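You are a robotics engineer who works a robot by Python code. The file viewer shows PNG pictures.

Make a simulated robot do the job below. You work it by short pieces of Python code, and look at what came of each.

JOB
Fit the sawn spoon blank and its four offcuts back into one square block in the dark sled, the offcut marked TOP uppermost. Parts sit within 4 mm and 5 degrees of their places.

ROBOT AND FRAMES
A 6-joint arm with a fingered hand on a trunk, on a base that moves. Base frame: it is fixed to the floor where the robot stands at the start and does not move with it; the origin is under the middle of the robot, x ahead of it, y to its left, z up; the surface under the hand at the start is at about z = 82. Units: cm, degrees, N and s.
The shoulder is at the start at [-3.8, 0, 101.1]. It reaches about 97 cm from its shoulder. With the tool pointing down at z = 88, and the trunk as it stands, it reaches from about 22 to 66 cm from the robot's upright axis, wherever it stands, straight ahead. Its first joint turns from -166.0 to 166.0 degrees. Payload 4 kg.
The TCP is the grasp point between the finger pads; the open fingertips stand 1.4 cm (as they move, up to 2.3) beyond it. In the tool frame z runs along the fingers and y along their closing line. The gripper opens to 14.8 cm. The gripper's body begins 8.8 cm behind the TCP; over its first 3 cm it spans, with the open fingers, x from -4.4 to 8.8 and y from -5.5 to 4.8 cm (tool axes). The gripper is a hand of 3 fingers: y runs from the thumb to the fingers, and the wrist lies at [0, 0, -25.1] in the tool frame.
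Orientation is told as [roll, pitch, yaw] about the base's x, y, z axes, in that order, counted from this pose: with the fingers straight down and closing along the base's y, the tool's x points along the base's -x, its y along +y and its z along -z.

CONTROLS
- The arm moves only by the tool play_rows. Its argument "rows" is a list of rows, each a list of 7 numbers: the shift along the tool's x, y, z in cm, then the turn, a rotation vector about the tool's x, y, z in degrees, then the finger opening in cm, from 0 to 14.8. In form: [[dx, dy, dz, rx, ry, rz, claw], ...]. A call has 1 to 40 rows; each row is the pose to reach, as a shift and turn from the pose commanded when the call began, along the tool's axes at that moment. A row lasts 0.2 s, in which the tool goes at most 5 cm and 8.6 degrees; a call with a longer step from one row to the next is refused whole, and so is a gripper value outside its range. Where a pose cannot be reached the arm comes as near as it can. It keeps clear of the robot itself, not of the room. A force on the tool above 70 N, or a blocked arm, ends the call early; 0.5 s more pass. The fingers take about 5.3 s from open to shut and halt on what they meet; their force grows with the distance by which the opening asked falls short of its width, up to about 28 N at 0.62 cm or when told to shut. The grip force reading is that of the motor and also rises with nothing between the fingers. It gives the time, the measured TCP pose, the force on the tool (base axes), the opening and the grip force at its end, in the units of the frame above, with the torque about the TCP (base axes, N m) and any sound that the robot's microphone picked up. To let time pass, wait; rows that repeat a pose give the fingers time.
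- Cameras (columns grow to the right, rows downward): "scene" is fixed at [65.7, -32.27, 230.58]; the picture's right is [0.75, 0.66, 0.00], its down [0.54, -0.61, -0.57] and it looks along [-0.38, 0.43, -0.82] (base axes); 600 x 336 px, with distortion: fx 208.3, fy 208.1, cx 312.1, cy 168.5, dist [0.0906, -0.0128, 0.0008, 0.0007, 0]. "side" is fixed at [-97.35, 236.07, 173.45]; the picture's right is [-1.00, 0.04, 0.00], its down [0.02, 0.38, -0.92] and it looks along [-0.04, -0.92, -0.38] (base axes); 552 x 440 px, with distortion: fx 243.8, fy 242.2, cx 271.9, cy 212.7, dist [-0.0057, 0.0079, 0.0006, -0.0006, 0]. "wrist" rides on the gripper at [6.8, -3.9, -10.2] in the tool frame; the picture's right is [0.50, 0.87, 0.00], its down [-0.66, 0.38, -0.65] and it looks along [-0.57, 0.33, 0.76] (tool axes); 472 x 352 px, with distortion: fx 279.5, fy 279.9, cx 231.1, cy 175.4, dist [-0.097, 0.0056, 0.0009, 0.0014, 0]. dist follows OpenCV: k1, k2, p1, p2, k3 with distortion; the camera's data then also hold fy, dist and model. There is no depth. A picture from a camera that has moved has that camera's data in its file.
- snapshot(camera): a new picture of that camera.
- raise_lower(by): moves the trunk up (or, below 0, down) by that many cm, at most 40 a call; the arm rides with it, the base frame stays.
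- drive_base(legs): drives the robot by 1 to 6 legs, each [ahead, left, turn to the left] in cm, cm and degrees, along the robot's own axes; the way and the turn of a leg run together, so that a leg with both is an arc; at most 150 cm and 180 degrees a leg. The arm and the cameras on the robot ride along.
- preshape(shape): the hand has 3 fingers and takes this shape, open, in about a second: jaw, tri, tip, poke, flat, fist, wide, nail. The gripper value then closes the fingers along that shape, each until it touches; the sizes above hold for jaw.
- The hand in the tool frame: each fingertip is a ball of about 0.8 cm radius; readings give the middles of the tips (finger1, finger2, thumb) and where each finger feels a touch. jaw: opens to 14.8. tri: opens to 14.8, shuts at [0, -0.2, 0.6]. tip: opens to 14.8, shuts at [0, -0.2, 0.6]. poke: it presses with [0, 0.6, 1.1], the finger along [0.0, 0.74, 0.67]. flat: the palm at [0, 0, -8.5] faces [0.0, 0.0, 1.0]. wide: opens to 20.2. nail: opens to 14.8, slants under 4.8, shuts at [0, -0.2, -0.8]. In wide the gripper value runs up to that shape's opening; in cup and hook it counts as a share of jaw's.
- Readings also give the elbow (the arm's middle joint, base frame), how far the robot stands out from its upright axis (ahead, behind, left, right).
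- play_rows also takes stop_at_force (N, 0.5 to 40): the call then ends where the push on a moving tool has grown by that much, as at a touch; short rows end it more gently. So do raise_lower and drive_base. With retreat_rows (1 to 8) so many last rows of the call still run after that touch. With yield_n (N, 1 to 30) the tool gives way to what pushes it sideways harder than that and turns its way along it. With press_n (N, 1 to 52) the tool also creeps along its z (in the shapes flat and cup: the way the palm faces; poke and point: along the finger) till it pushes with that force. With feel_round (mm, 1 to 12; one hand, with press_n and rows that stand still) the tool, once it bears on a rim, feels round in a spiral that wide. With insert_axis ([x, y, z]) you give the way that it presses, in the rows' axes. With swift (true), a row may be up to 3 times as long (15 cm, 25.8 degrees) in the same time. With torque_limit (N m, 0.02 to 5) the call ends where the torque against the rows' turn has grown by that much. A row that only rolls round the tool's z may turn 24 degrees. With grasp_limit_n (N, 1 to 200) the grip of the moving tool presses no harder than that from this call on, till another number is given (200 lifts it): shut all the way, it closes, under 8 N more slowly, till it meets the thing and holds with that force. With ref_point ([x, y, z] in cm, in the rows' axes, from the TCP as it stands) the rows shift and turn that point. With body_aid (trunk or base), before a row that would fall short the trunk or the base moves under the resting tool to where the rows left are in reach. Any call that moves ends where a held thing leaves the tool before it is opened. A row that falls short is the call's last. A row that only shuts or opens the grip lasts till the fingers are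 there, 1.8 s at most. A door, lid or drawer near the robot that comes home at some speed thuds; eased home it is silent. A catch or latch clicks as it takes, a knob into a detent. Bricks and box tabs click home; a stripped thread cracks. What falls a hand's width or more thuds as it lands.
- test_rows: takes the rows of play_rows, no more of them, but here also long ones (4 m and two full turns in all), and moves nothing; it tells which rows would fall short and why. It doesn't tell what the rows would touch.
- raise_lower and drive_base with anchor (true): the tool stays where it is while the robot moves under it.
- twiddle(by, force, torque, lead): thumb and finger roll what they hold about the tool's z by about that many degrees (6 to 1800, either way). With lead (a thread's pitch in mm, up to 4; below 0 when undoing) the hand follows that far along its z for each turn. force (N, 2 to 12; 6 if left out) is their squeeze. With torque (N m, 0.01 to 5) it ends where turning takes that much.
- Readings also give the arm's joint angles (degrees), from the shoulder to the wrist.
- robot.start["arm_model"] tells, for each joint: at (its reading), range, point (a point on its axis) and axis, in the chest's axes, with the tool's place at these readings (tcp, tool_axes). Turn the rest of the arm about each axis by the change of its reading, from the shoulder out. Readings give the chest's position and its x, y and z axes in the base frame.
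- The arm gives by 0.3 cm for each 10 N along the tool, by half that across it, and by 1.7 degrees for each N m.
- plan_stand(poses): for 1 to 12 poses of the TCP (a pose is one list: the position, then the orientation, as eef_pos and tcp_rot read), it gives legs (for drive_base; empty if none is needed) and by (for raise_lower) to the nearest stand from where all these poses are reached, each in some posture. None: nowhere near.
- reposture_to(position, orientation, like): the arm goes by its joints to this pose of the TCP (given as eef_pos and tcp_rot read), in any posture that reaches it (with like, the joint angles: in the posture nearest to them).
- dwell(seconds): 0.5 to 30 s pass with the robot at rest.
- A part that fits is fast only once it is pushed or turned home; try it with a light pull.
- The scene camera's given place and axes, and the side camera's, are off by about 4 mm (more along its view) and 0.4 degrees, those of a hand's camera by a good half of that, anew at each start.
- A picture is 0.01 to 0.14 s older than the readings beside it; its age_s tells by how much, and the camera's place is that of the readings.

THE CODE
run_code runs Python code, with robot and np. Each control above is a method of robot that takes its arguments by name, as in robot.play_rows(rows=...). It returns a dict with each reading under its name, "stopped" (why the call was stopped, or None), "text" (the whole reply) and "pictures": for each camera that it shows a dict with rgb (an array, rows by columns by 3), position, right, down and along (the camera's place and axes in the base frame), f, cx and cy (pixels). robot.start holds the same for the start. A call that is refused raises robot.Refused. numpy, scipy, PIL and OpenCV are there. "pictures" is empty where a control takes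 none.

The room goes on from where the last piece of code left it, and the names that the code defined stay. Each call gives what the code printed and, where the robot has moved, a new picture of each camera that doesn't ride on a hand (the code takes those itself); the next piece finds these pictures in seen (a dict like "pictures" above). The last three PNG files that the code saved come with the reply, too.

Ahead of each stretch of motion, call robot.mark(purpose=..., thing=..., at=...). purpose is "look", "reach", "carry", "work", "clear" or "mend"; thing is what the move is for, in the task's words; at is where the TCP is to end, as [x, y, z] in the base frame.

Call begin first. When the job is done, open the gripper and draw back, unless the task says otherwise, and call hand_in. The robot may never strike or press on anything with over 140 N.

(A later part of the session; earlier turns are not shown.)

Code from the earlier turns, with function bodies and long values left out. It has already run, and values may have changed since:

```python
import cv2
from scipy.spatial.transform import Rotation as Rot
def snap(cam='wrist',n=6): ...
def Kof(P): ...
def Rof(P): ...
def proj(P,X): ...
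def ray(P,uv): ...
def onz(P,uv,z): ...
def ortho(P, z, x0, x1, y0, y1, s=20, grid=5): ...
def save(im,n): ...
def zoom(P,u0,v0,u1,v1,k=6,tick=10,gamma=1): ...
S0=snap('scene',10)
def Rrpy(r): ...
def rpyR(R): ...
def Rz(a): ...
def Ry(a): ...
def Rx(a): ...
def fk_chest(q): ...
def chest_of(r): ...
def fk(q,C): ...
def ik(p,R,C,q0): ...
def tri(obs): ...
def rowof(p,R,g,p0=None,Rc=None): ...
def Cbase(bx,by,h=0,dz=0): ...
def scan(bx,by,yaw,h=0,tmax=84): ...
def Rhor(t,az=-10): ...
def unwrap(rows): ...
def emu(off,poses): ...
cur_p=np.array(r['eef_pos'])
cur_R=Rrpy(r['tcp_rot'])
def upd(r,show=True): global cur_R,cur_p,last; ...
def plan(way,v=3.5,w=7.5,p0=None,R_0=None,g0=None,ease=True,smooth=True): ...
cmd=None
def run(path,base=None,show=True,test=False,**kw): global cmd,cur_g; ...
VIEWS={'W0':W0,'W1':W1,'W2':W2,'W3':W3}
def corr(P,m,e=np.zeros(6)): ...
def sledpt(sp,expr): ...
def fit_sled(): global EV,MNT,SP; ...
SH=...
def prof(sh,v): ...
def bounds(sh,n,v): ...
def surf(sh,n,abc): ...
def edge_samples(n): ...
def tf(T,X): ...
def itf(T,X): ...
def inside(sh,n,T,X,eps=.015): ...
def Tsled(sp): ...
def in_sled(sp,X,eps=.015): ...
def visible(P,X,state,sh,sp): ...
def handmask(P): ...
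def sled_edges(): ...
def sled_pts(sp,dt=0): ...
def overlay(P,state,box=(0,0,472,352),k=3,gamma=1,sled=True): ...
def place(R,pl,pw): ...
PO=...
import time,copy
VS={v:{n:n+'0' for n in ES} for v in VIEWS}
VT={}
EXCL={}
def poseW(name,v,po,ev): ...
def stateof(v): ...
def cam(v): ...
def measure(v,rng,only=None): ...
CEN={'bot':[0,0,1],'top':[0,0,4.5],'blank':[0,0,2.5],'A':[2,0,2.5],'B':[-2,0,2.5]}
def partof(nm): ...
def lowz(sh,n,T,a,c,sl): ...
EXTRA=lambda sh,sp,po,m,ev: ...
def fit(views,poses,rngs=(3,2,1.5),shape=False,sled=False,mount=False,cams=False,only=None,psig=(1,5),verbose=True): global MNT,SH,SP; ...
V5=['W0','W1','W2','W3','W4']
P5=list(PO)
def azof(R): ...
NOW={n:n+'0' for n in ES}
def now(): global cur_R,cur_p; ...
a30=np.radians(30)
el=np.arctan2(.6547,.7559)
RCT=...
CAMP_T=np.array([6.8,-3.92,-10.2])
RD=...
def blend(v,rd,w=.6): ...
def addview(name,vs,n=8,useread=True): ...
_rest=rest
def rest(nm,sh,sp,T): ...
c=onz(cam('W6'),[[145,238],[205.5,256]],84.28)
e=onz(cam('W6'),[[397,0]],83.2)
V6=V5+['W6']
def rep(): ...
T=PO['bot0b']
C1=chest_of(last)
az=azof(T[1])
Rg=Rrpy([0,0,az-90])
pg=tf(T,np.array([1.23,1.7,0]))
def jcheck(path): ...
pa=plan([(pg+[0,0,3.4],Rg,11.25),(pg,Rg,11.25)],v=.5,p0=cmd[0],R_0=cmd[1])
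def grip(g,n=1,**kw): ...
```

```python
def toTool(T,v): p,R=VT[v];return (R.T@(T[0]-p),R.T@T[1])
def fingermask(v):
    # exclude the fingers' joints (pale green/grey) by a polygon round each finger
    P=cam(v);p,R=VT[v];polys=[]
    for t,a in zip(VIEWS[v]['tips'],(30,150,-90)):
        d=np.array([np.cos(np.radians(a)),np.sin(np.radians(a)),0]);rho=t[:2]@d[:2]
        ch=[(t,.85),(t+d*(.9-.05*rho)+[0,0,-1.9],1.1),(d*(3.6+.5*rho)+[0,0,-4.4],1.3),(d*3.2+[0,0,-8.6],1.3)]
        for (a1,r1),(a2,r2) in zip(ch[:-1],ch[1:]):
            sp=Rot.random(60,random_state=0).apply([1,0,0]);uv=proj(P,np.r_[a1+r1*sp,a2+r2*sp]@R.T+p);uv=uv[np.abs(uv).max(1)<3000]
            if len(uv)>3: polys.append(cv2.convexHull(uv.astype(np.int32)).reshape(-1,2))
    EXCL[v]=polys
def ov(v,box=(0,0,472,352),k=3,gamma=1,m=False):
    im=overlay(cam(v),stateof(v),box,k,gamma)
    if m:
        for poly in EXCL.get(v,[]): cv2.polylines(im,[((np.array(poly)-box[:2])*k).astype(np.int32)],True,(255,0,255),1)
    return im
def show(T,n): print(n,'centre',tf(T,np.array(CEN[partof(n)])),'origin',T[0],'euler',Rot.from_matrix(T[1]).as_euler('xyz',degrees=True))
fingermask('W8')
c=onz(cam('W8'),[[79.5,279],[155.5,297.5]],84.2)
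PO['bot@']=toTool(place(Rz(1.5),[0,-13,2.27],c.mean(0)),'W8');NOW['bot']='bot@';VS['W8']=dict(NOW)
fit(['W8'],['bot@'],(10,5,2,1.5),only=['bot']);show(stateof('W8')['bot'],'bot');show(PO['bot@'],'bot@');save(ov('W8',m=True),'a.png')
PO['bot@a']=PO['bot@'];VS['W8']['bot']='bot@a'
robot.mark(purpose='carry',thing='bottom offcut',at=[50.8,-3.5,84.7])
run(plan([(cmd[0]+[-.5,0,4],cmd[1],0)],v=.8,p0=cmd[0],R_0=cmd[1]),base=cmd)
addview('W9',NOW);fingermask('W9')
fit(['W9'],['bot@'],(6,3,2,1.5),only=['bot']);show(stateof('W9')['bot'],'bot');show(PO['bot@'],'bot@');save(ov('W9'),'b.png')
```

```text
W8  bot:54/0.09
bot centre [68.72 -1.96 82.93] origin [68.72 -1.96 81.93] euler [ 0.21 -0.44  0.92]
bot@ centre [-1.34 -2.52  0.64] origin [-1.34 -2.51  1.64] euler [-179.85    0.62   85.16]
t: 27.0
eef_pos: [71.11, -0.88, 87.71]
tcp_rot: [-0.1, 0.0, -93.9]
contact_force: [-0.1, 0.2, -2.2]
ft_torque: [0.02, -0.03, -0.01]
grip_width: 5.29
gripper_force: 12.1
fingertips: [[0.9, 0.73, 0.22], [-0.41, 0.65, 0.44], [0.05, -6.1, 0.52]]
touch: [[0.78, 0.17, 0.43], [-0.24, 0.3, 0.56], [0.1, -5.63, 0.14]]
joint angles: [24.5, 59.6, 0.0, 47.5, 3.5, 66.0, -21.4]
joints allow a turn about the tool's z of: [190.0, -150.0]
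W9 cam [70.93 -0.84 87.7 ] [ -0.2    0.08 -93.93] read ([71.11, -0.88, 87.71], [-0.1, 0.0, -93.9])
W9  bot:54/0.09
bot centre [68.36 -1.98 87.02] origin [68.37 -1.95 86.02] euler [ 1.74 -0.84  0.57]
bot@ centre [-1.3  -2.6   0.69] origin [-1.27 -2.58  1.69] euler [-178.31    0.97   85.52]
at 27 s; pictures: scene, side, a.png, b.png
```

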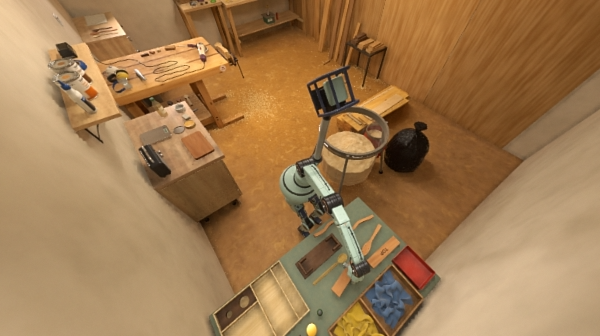

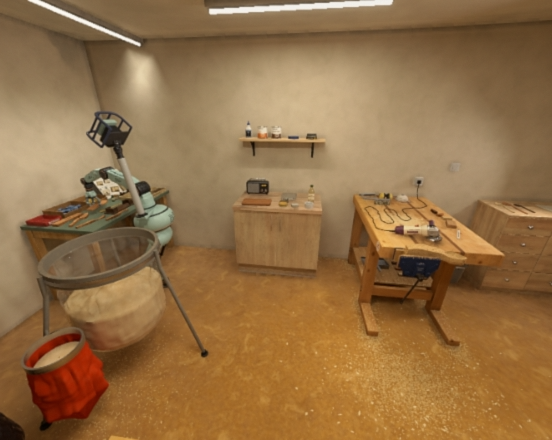

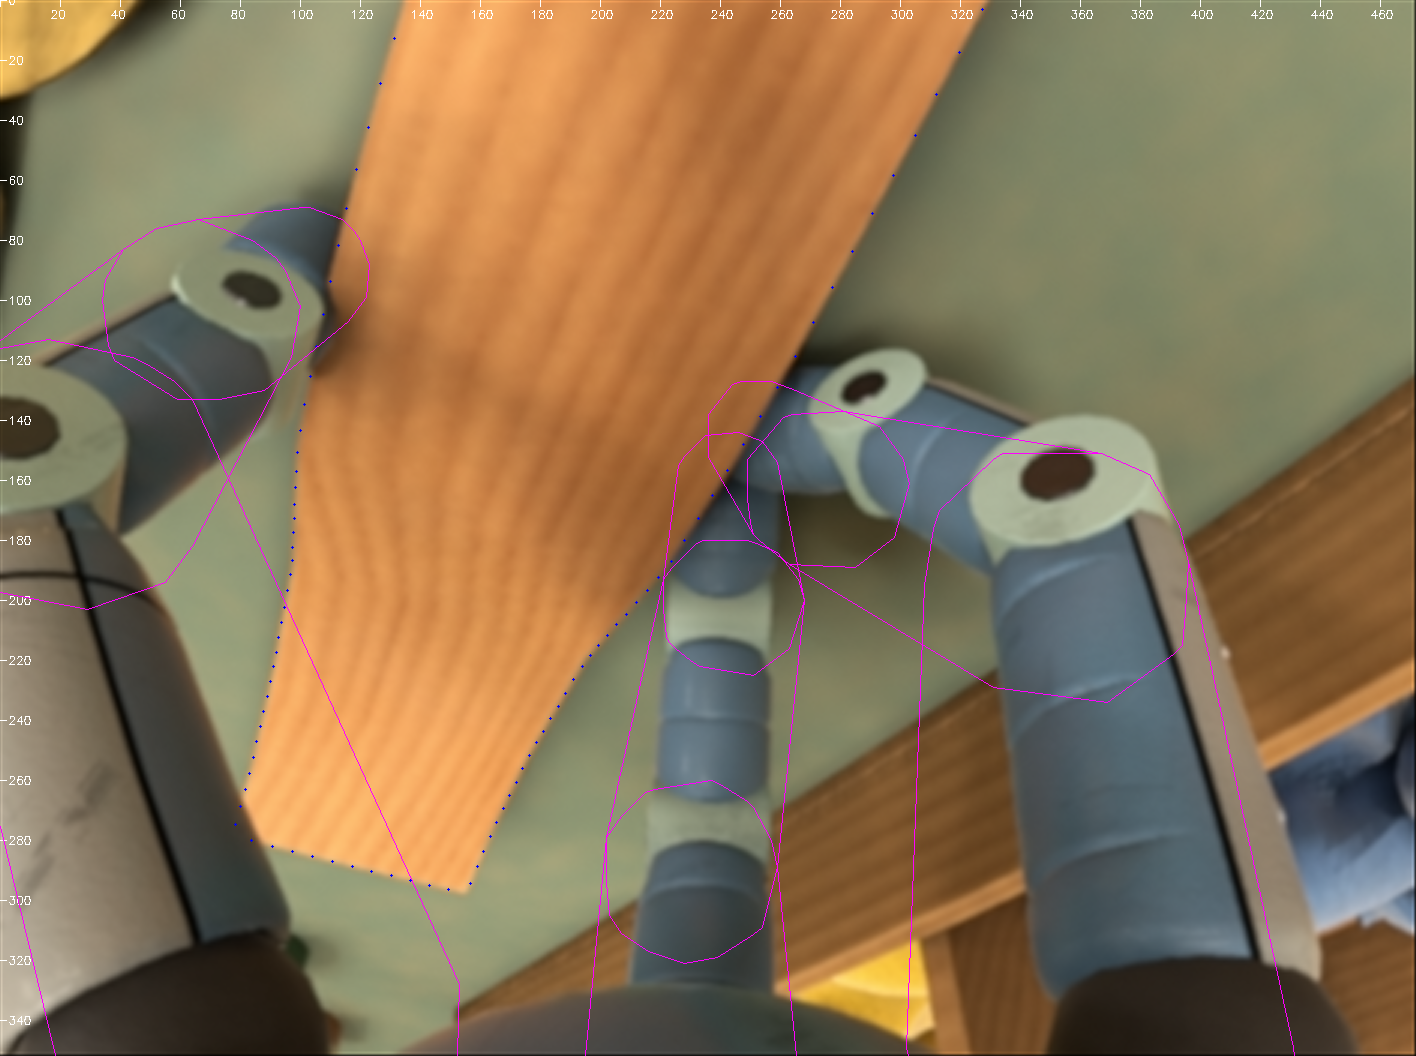

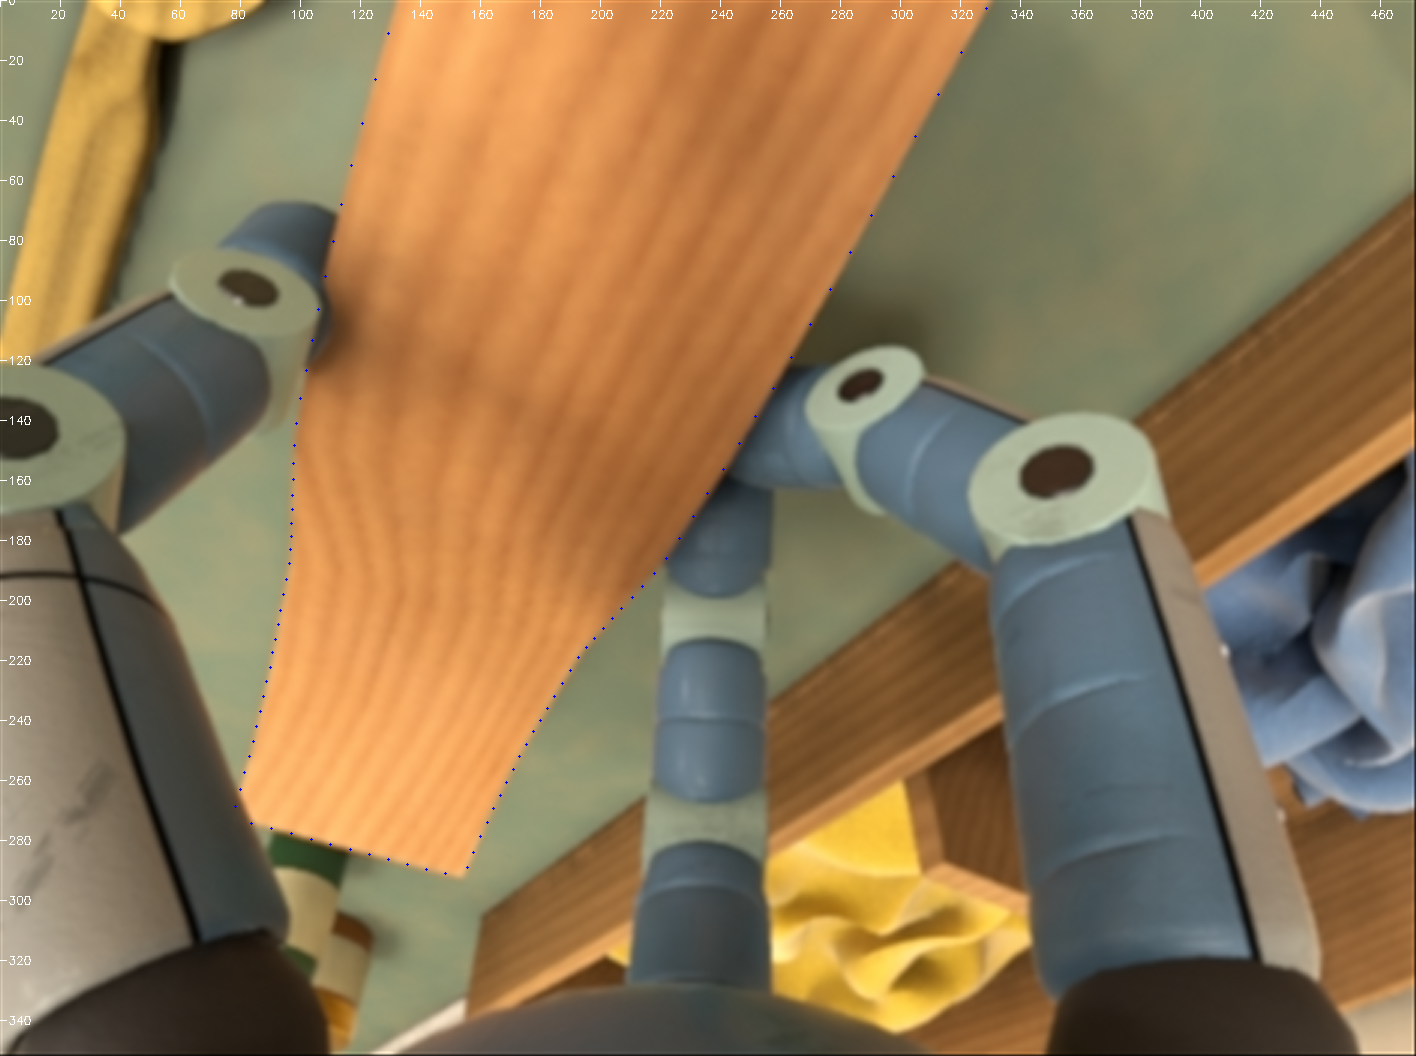

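```python
def toolfor(Tw,Tt): R=Tw[1]@Tt[1].T;return Tw[0]-R@Tt[0],R
def inSled(u,v,z,R=np.eye(3)): return (tf(Tsled(SP),np.array([u,v,z],float)),Rz(SP['yaw'])@R)
def rel(T,n='',ends=True):
    Ts=Tsled(SP);t=itf(Ts,T[0]);R=Ts[1].T@T[1];print(n,'in sled: origin',t-[0,0,SP['zb']],'euler',Rot.from_matrix(R).as_euler('xyz',degrees=True))
def sync(v):
    global cmd;cmd=(VT[v][0].copy(),VT[v][1].copy())
def go(way,v=2.5,w=6,check=True,**kw):
    pa=plan(way,v=v,w=w,p0=cmd[0],R_0=cmd[1])
    if check: jcheck(pa)
    return run(pa,base=cmd,**kw)
def fingermask(v):
    P=cam(v);p,R=VT[v];polys=[];sp=Rot.random(60,random_state=0).apply([1,0,0])
    for t,a in zip(VIEWS[v]['tips'],(30,150,-90)):
        d=np.array([np.cos(np.radians(a)),np.sin(np.radians(a)),0]);rho=t[:2]@d[:2]
        ch=[(t,.85),(t+d*(1.9-.19*rho)+[0,0,-1.0-.1*rho],1.0),(d*(3.9+.45*rho)+[0,0,-3.9],1.15),(d*3.2+[0,0,-9],1.0)]
        for (a1,r1),(a2,r2) in zip(ch[:-1],ch[1:]):
            uv=proj(P,np.r_[a1+r1*sp,a2+r2*sp]@R.T+p);uv=uv[np.abs(uv).max(1)<3000]
            if len(uv)>3: polys.append(cv2.convexHull(uv.astype(np.int32)).reshape(-1,2))
    EXCL[v]=polys
sync('W9')
p1,R1=toolfor(inSled(0,0,88.7),PO['bot@']);print(p1,rpyR(R1))
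go([([66,-1.5,91.3],cmd[1],0),(p1+[3,0,1],R1,0),(p1,R1,0)],v=2)
PO['bot@b']=PO['bot@'];VS['W9']['bot']='bot@b'
addview('W10',NOW);fingermask('W10')
fit(['W10'],['bot@'],(6,3,2,1.5),only=['bot']);rel(stateof('W10')['bot']);show(PO['bot@'],'bot@');save(ov('W10',gamma=.7,m=True),'a.png')
S10=snap('scene',8);save(np.hstack([ortho(S10,87.5,35,60,-25,15,18),ortho(S0,87.5,35,60,-25,15,18)]),'b.png')
```

```text
[50.74 -4.   90.31] [  -0.84   -1.77 -105.1 ]
joints min [ 24.  33.   0.  48.   3.  42. -24.] max [ 36.  60.   0.  98.   4.  66. -21.] step [1.5 4.1 0.  6.2 0.3 2.8 1.3] rows 11
t: 29.7
eef_pos: [50.6, -3.95, 90.25]
tcp_rot: [-0.7, -2.0, -105.1]
contact_force: [-0.2, -0.1, -2.4]
ft_torque: [0.01, -0.06, 0.0]
grip_width: 5.21
gripper_force: 12.2
fingertips: [[0.97, 0.63, 0.39], [-0.41, 0.65, 0.44], [0.06, -6.21, 0.44]]
touch: [[0.9, 0.14, 0.39], [-0.31, 0.25, 0.55], [0.03, -5.69, 0.21]]
joint angles: [35.9, 33.4, 0.0, 98.4, 3.8, 41.9, -22.9]
joints allow a turn about the tool's z of: [190.0, -150.0]
W10 cam [50.63 -4.04 90.19] [  -0.79   -1.88 -104.96] read ([50.6, -3.95, 90.25], [-0.7, -2.0, -105.1])
W10  bot:55/0.10
 in sled: origin [-0.21 -0.01  5.44] euler [-0.3   0.73  0.4 ]
bot@ centre [-1.29 -2.67  0.66] origin [-1.26 -2.67  1.66] euler [-178.42    0.17   85.15]
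at 30 s; pictures: scene, side, a.png, b.png
```

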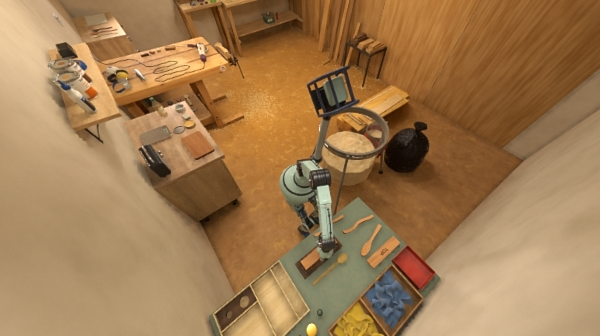

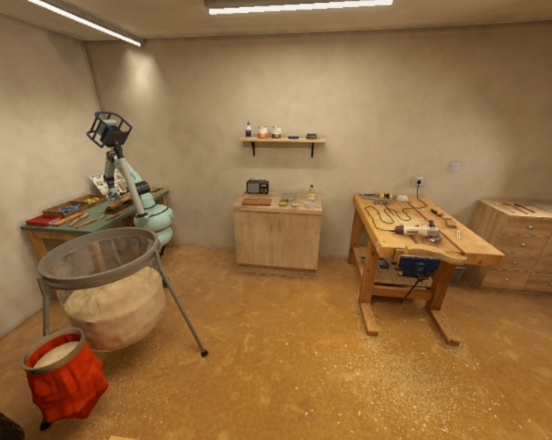

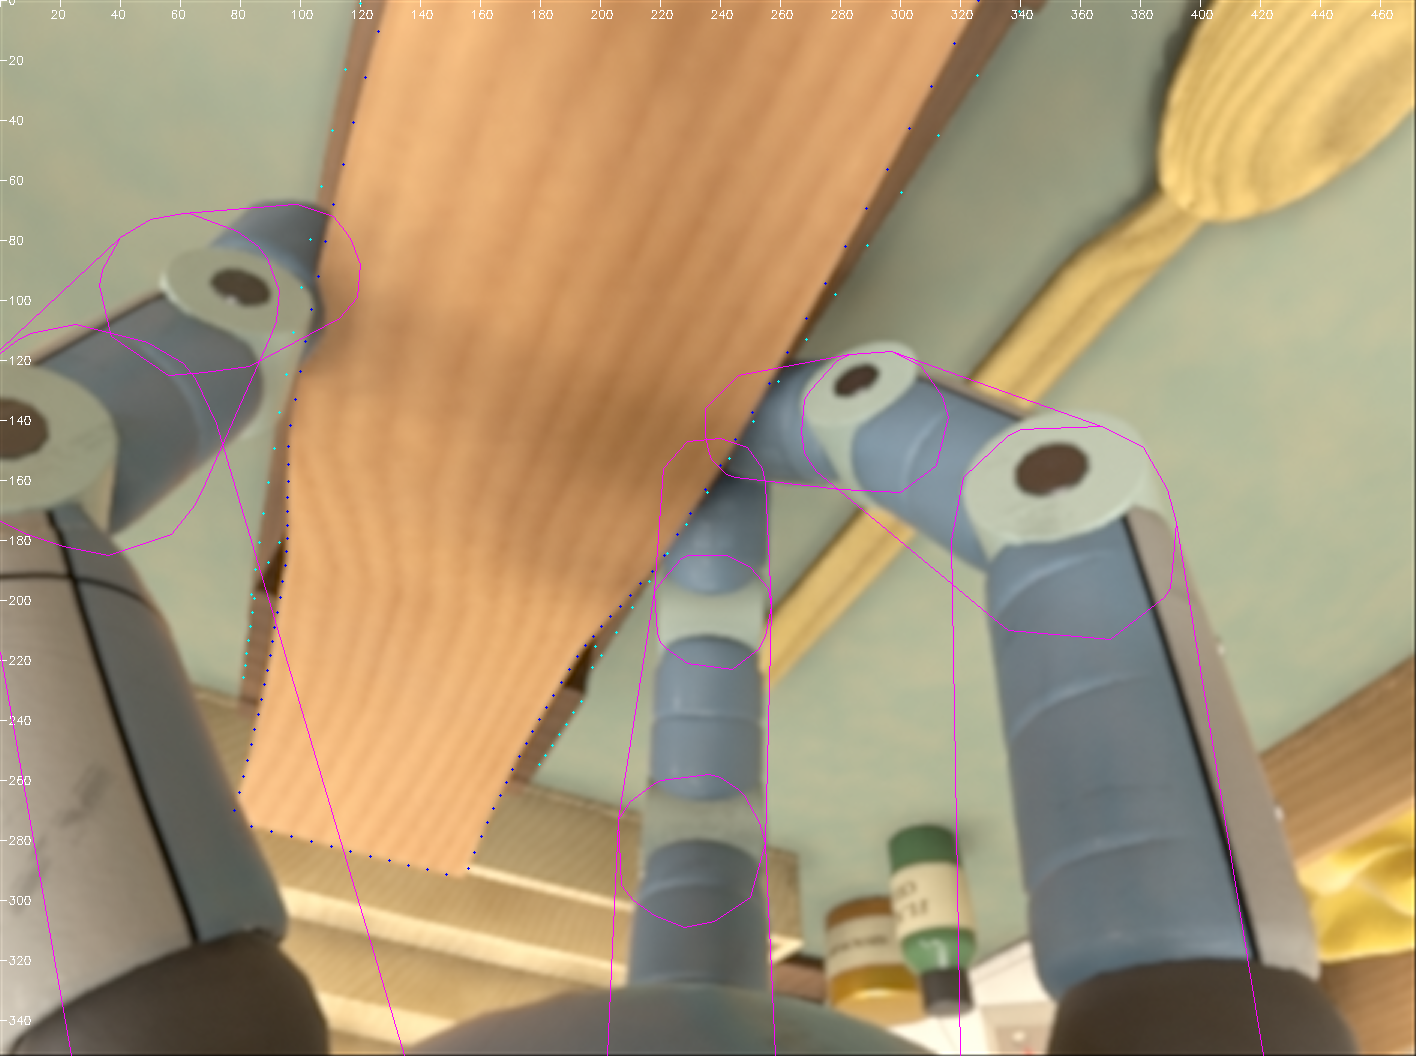

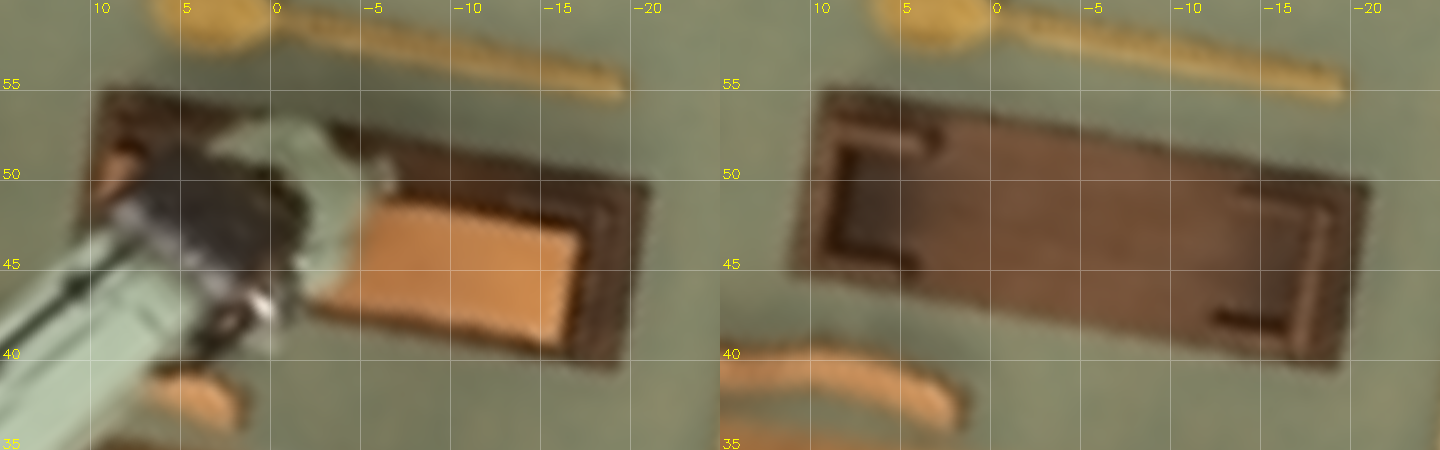

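```python
def fingermask(v):
    P=cam(v);p,R=VT[v];polys=[];sp=Rot.random(60,random_state=0).apply([1,0,0])
    for t,a in zip(VIEWS[v]['tips'],(30,150,-90)):
        d=np.array([np.cos(np.radians(a)),np.sin(np.radians(a)),0]);rho=t[:2]@d[:2]
        ch=[(t,.85),(t+d*(1.9-.19*rho)+[0,0,-1.0-.08*rho],1.0),(d*(3.9+.45*rho)+[0,0,-3.8],1.05)]
        for (a1,r1),(a2,r2) in zip(ch[:-1],ch[1:]):
            uv=proj(P,np.r_[a1+r1*sp,a2+r2*sp]@R.T+p);polys.append(cv2.convexHull(uv.astype(np.int32)).reshape(-1,2))
        uv=np.r_[proj(P,(ch[-1][0]+ch[-1][1]*sp)@R.T+p),{30:[[345,352],[350,310],[472,352],[472,320]],150:[[205,352],[260,352]],-90:[[112,352],[100,305],[0,352],[0,200]]}[a]]
        polys.append(cv2.convexHull(uv.astype(np.int32)).reshape(-1,2))
    EXCL[v]=polys
for v in('W8','W9','W10'): fingermask(v)
VA=V6+['W7','W10'];PA=P5+['bot0b','bot@']
fit(['W7','W10'],['bot@'],(4,2.5),cams=True,verbose=False)
sd=fit(VA,PA,(2.5,1.6,1.5),True,True,True,True);rep();print(EV['W7'],EV['W10'])
rel(stateof('W10')['bot']);show(PO['bot@'],'bot@');print([round(sd[('bot@',i)],2) for i in range(6)],[round(sd[('sp',k)],2) for k in('cx','cy','yaw','zb')],[round(sd[('m',i)],2) for i in range(6)])
save(ov('W10',(60,150,240,300),7,.7),'a.png')
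```

```text
W0  bot:82/0.09 top:75/0.13 blank:110/0.13 A:89/0.13 B:104/0.11 sled:119/0.22
W1  bot:105/0.08 top:124/0.12 blank:150/0.14 A:63/0.10 B:81/0.10 sled:121/0.11
W2  bot:12/0.07 top:145/0.08 blank:146/0.15 B:114/0.13
W3  bot:129/0.08 top:67/0.10 blank:76/0.17 A:32/0.20 B:10/0.16 sled:158/0.15
W4  bot:109/0.12 top:14/0.09 sled:9/0.27
W6  bot:94/0.10
W7  bot:92/0.10
W10  bot:62/0.09 sled:30/0.15
{'L': array([26.01]), 'W': array([5.83]), 'H': array([5.28]), 'k': array([0.13]), 'lo': array([2.24, 1.62, 1.22, 0.91, 0.9 , 1.21, 1.66, 2.14, 2.06, 1.58, 1.04, 0.85]), 'T': array([1.94, 1.96, 1.99, 1.97, 1.93, 1.93, 1.91, 1.87, 1.86, 1.87, 1.91, 1.92]), 'p': array([0.71, 1.54, 1.98, 2.25, 1.97, 1.46, 0.98, 0.74, 0.78, 0.96, 1.19, 1.12])}
{'cx': 47.87, 'cy': -4.59, 'yaw': -10.6, 'z0': 81.97, 'zb': 83.24, 'zt': 87.42, 'bw': 5.46, 'bl': 15.96, 'iw': 3.05, 'il': 13.16, 't': 1.13, 'vc': 8.51, 'c': 0.18, 'ch': 0.36}
[ 0.03  0.05  0.05  0.1  -0.01  0.13]
[ 0.04 -0.    0.04  0.05  0.02  0.01] [ 0.    0.01 -0.04 -0.03  0.01 -0.  ]
 in sled: origin [-0.2   0.03  5.39] euler [-0.37  0.7   0.4 ]
bot@ centre [-1.26 -2.67  0.63] origin [-1.24 -2.67  1.63] euler [-178.51    0.2    85.14]
[np.float64(0.1), np.float64(0.04), np.float64(0.17), np.float64(0.56), np.float64(0.18), np.float64(0.12)] [np.float64(0.03), np.float64(0.04), np.float64(0.1), np.float64(0.17)] [np.float64(0.04), np.float64(0.12), np.float64(0.13), np.float64(0.05), np.float64(0.08), np.float64(0.08)]
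at 30 s; pictures: a.png
```

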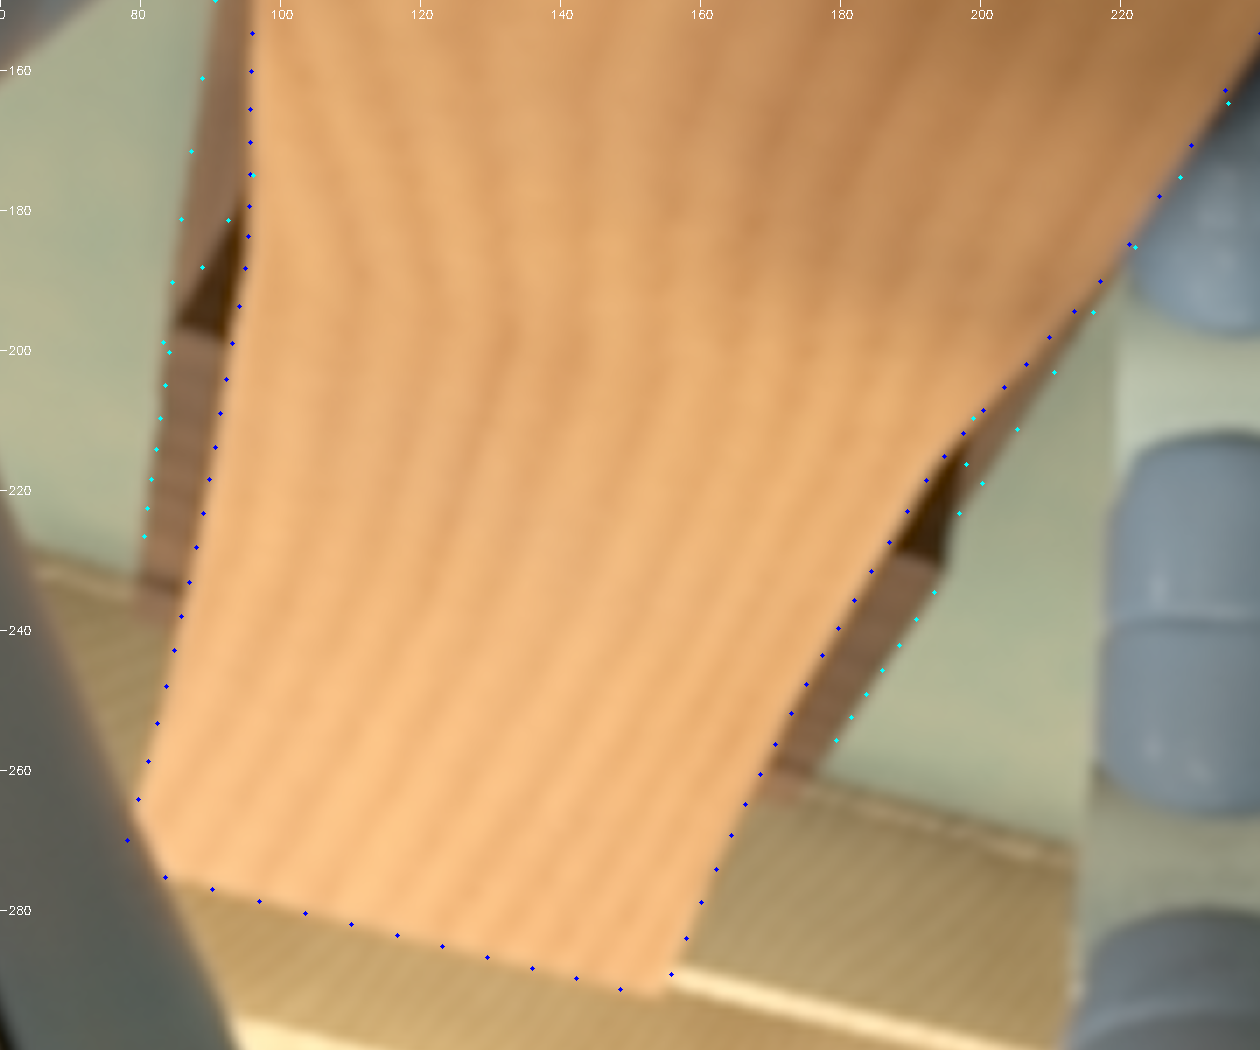

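```python
def moved(Tnow,Tgoal,c=None):
    c=cmd if c is None else c
    dR=Tgoal[1]@Tnow[1].T;return Tgoal[0]+dR@(c[0]-Tnow[0]),dR@c[1]
Tn=stateof('W10')['bot']
a=moved(Tn,inSled(0,0,88.0));b=moved(Tn,inSled(0,0,83.9))
pa=plan([(*a,0),(*b,0)],v=.33,p0=cmd[0],R_0=cmd[1],ease=False,smooth=False)
run(pa,base=cmd,stop_at_force=3.5)
PO['bot@c']=PO['bot@'];VS['W10']['bot']='bot@c'
addview('W11',NOW);fingermask('W11')
fit(['W11'],['bot@'],(6,3,2,1.5),only=['bot']);fit(['W11'],['bot@'],(2,1.5),cams=True);rel(stateof('W11')['bot']);show(PO['bot@'],'bot@');save(ov('W11',gamma=.7),'a.png')
```

```text
t: 33.0
eef_pos: [50.72, -4.13, 85.45]
tcp_rot: [-0.2, -1.2, -105.6]
contact_force: [0.4, -0.1, -2.1]
ft_torque: [-0.01, -0.05, 0.02]
grip_width: 5.21
gripper_force: 11.4
fingertips: [[0.97, 0.63, 0.39], [-0.41, 0.65, 0.44], [0.06, -6.21, 0.44]]
touch: [[0.91, 0.19, 0.37], [-0.28, 0.21, 0.42], [0.06, -5.64, 0.2]]
joint angles: [36.0, 38.6, 0.0, 98.3, 5.7, 36.8, -24.3]
joints allow a turn about the tool's z of: [190.0, -140.0]
W11 cam [50.69 -4.2  85.51] [  -0.24   -1.13 -105.55] read ([50.72, -4.13, 85.45], [-0.2, -1.2, -105.6])
W11  bot:64/0.08
W11  bot:62/0.08 sled:36/0.32
 in sled: origin [-0.04  0.03  0.61] euler [ 0.25 -0.1  -0.07]
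bot@ centre [-1.18 -2.68  0.62] origin [-1.15 -2.68  1.62] euler [-178.66    0.4    85.13]
at 33 s; pictures: scene, side, a.png
```

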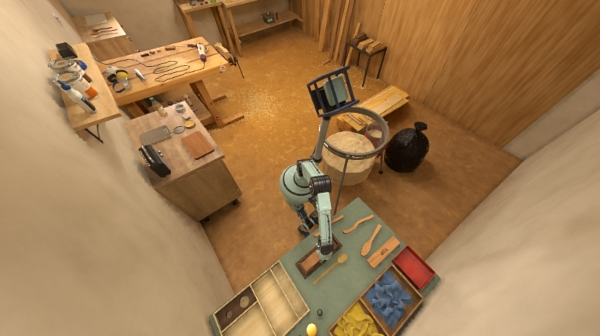

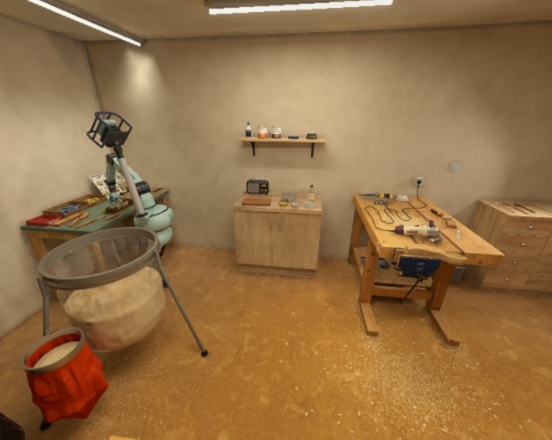

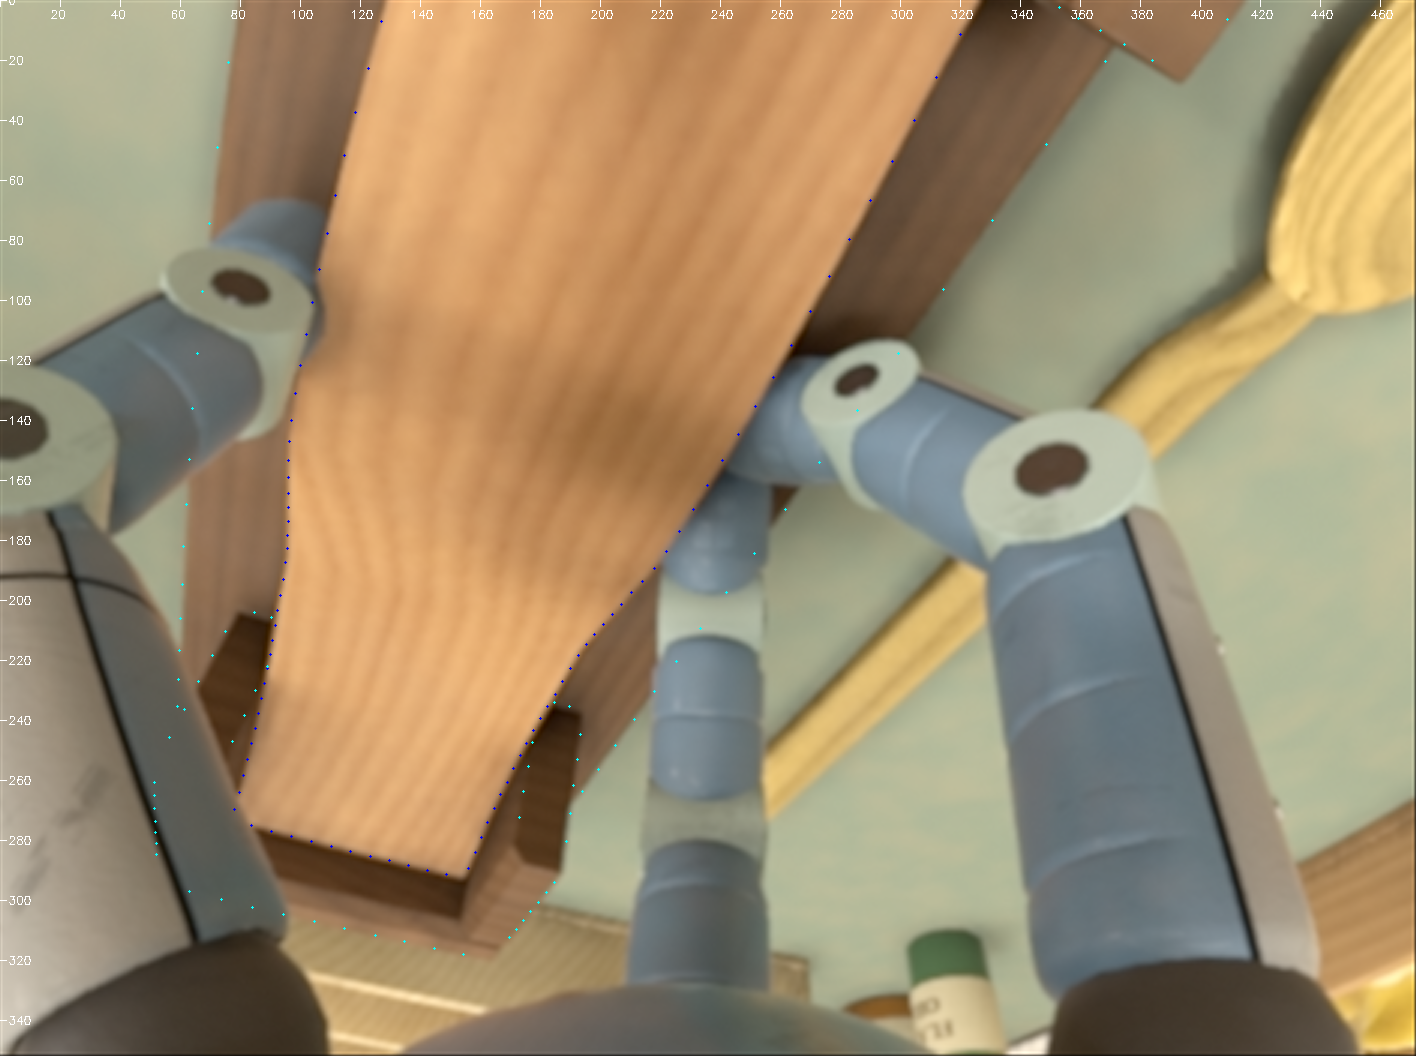

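```python
def stopped_sync():
    global cmd
    if cmd is None: cmd=(cur_p.copy(),cur_R.copy())
c0=cmd
run([(c0[0]-[0,0,.15*i],c0[1],0) for i in range(1,9)],base=cmd,stop_at_force=3);stopped_sync()
robot.mark(purpose='clear',thing='bottom offcut',at=(cur_p+[-1,0,6]).tolist())
grip(6.3,1)
```

```text
STOPPED stopped in row 6: the force on the tool changed by as much as was asked; the commanded pose now lies on the row's line, as far along as the tool got
t: 34.7
eef_pos: [50.83, -4.03, 84.99]
tcp_rot: [-0.2, -1.2, -105.6]
contact_force: [-0.6, -0.4, -1.2]
ft_torque: [-0.02, -0.04, 0.02]
grip_width: 5.21
gripper_force: 12.2
fingertips: [[0.97, 0.63, 0.39], [-0.41, 0.65, 0.44], [0.06, -6.21, 0.44]]
touch: [[0.85, 0.1, 0.47], [-0.24, 0.13, 0.54], [-0.02, -5.71, 0.07]]
joint angles: [35.9, 39.1, 0.0, 98.3, 5.8, 36.2, -24.3]
joints allow a turn about the tool's z of: [190.0, -140.0]
stopped in row 6: the force on the tool changed by as much as was asked; the commanded pose now lies on the row's line, as far along as the tool got
t: 40.2
eef_pos: [50.59, -3.88, 85.04]
tcp_rot: [-0.1, -1.4, -105.3]
contact_force: [-4.2, 1.9, 0.2]
mean force: [-3.04, 0.52, 0.25]
ft_torque: [0.03, 0.01, 0.07]
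grip_width: 5.63
gripper_force: 0.0
fingertips: [[1.42, 0.89, 0.36], [-0.93, 1.13, 0.55], [-0.05, -5.84, 0.52]]
touch: [[1.36, 0.39, 0.35], [-0.95, 0.64, 0.59], [-0.03, -5.29, 0.49]]
joint angles: [35.8, 38.9, 0.0, 98.8, 5.5, 35.7, -24.2]
joints allow a turn about the tool's z of: [190.0, -140.0]
at 40 s; pictures: scene, side
```

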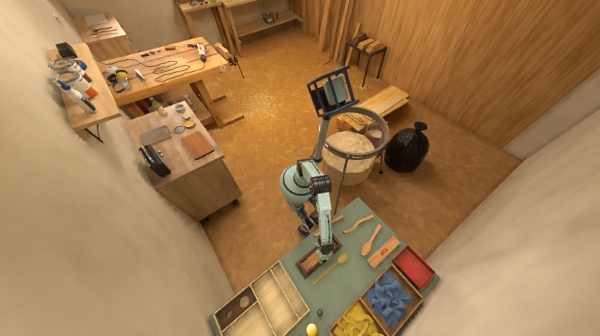

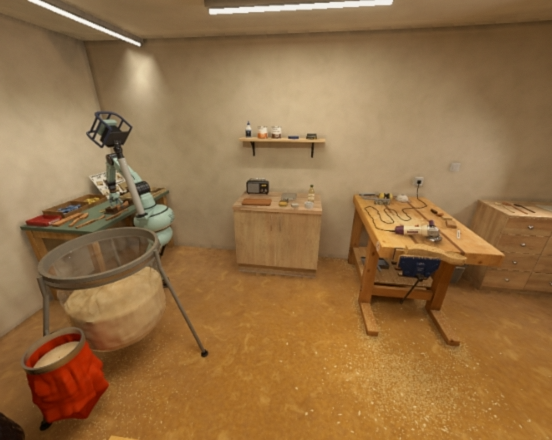

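```python
U=Rz(SP['yaw'])[:,0];V=Rz(SP['yaw'])[:,1];Z=np.array([0,0,1.])
c0=cmd
run([(c0[0]-U*d,c0[1],10) for d in (.15,.3,.5,.7,.9,1.1,1.2)],base=cmd)
PO['bot1']=inSled(0.08,0,SP['zb']);NOW['bot']='bot1'
addview('W12',NOW);fingermask('W12');save(ov('W12',gamma=.7),'a.png')
```

```text
t: 44.2
eef_pos: [49.54, -3.88, 85.08]
tcp_rot: [0.2, -1.3, -105.6]
contact_force: [0.5, 0.0, 0.9]
ft_torque: [0.04, -0.06, -0.07]
grip_width: 10.19
gripper_force: 0.0
fingertips: [[4.98, 3.01, 0.62], [-5.03, 2.91, 0.55], [0.01, -5.77, 0.56]]
touch: [[5.54, 2.69, 1.52], -, -]
joint angles: [36.5, 37.9, 0.0, 101.1, 6.2, 34.2, -25.3]
joints allow a turn about the tool's z of: [190.0, -140.0]
W12 cam [49.48 -3.92 85.  ] [   0.12   -1.2  -105.66] read ([49.54, -3.88, 85.08], [0.2, -1.3, -105.6])
at 44 s; pictures: scene, side, a.png
```

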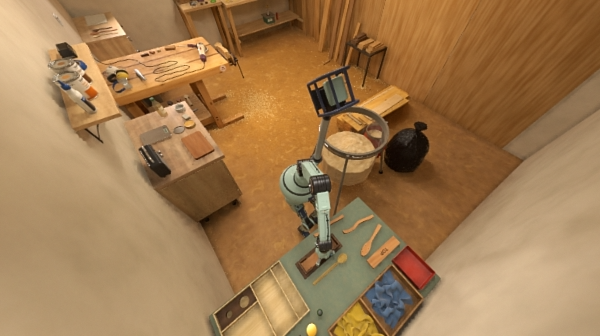

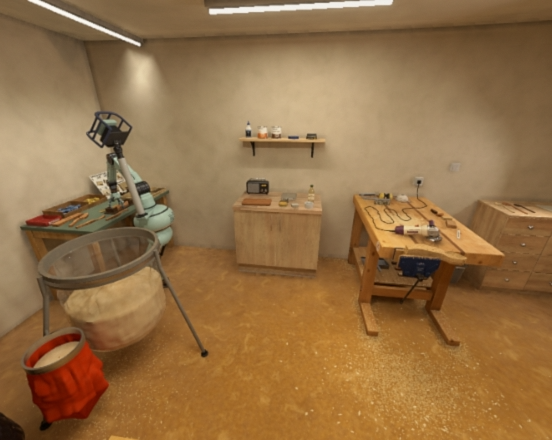

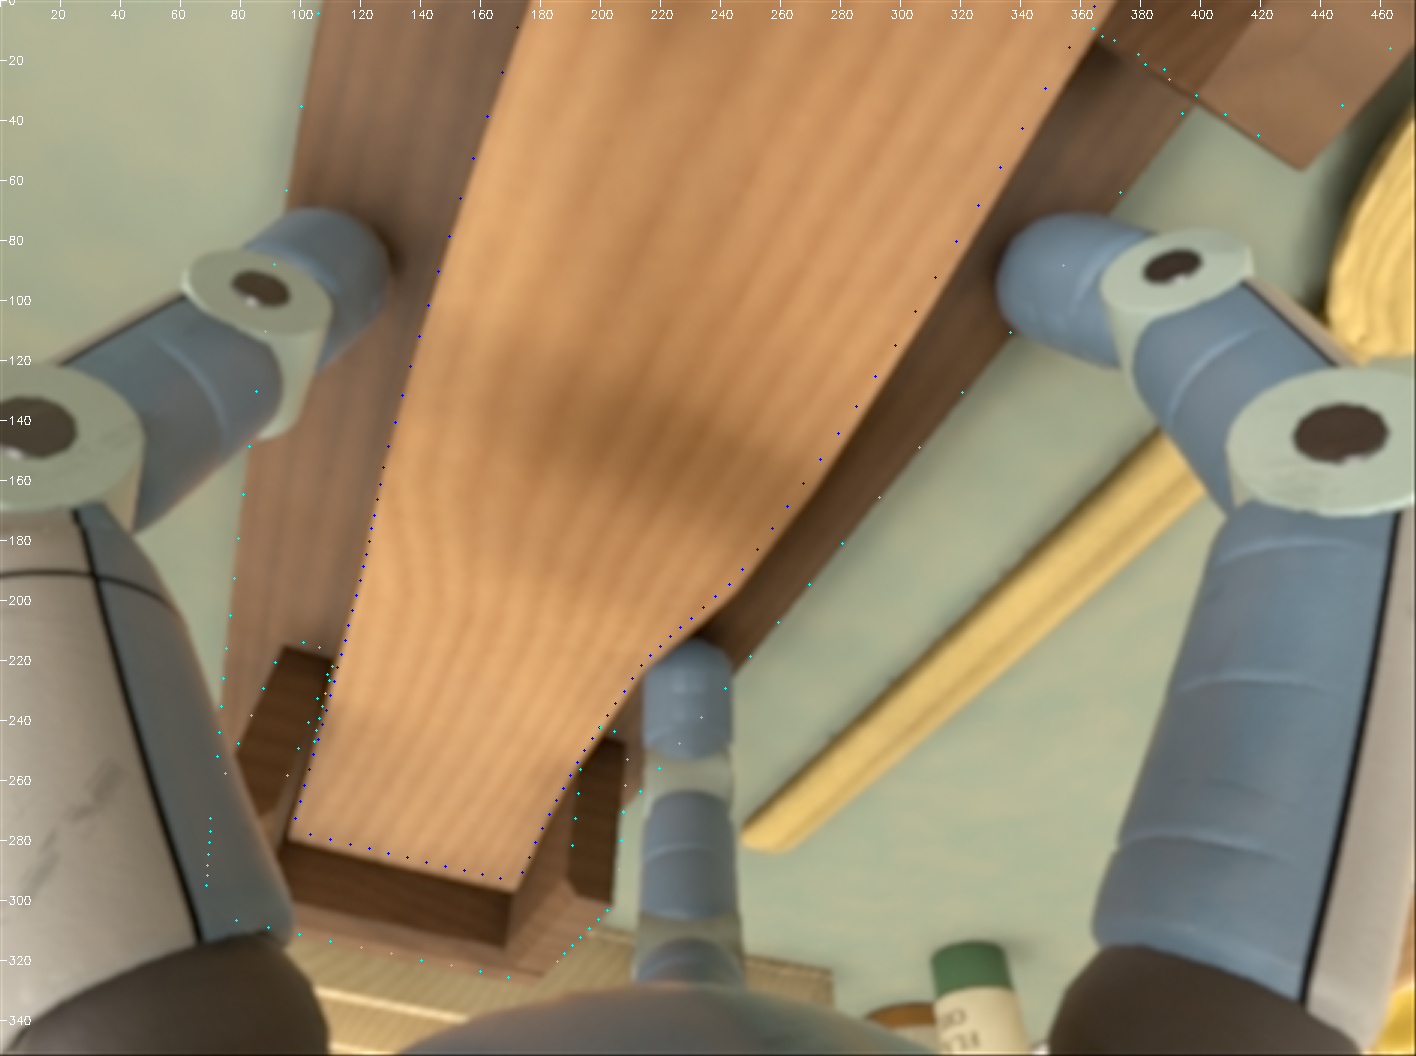

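```python
sync('W12')
vv=np.linspace(-13,13,261);lo_,hi_,p_=prof(SH,vv);wd=SH['W'][0]/2-p_-SH['k'][0];m_=wd*(hi_-lo_)
print('side COM v,w,u',(m_*vv).sum()/m_.sum(),(m_*(lo_+hi_)/2).sum()/m_.sum(),(m_*wd/2).sum()/m_.sum(),'vol',m_.sum()*.1)
T=PO['B0'];RB=Rrpy([0,0,azof(T[1])-90])
lo1,hi1,_=prof(SH,np.array([1.5,-.2,3.2]));print(lo1,hi1)
pB=tf(T,np.array([-2.9,1.5,(hi1[0]+lo1[1:].mean())/2-.5]));pB[2]=SP['z0']+1.85;print(pB,rpyR(RB))
pa=plan([(cmd[0]+[0,0,4.8],cmd[1],10)],v=1.2,p0=cmd[0],R_0=cmd[1],ease=False)
run(pa,base=cmd,show=False)
robot.mark(purpose='reach',thing='near side offcut',at=pB.tolist())
go([([50.5,3,94],cmd[1],8),([52,15,95],RB,6)],v=3)
addview('W13',NOW);fingermask('W13');save(ov('W13',gamma=.7),'a.png')
```

```text
side COM v,w,u 1.409585989769584 2.477761969094602 0.8202892524251604 vol 73.24313928263014
[2.11 2.13 2.05] [3.98 4.   3.91]
[56.02 31.41 83.82] [   0.      0.   -107.67]
joints min [ 16.  19.   0. 101.   3.  40. -25.] max [ 37.  33.   0. 113.   5.  42.  -0.] step [4.2 3.3 0.  2.4 0.7 1.1 5. ] rows 7
t: 47.5
eef_pos: [52.03, 14.99, 94.92]
tcp_rot: [-0.4, -0.2, -107.5]
contact_force: [0.9, -0.4, 0.3]
ft_torque: [-0.01, 0.03, 0.04]
grip_width: 5.94
gripper_force: 0.0
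fingertips: [[3.31, 1.92, 0.58], [-3.22, 1.89, 0.62], [-0.03, -3.76, 0.59]]
joint angles: [16.1, 19.7, 0.0, 112.2, 3.0, 40.9, -0.3]
joints allow a turn about the tool's z of: [170.0, -170.0]
W13 cam [51.97 14.93 94.86] [  -0.31   -0.2  -107.48] read ([52.03, 14.99, 94.92], [-0.4, -0.2, -107.5])
at 47 s; pictures: scene, side, a.png
```

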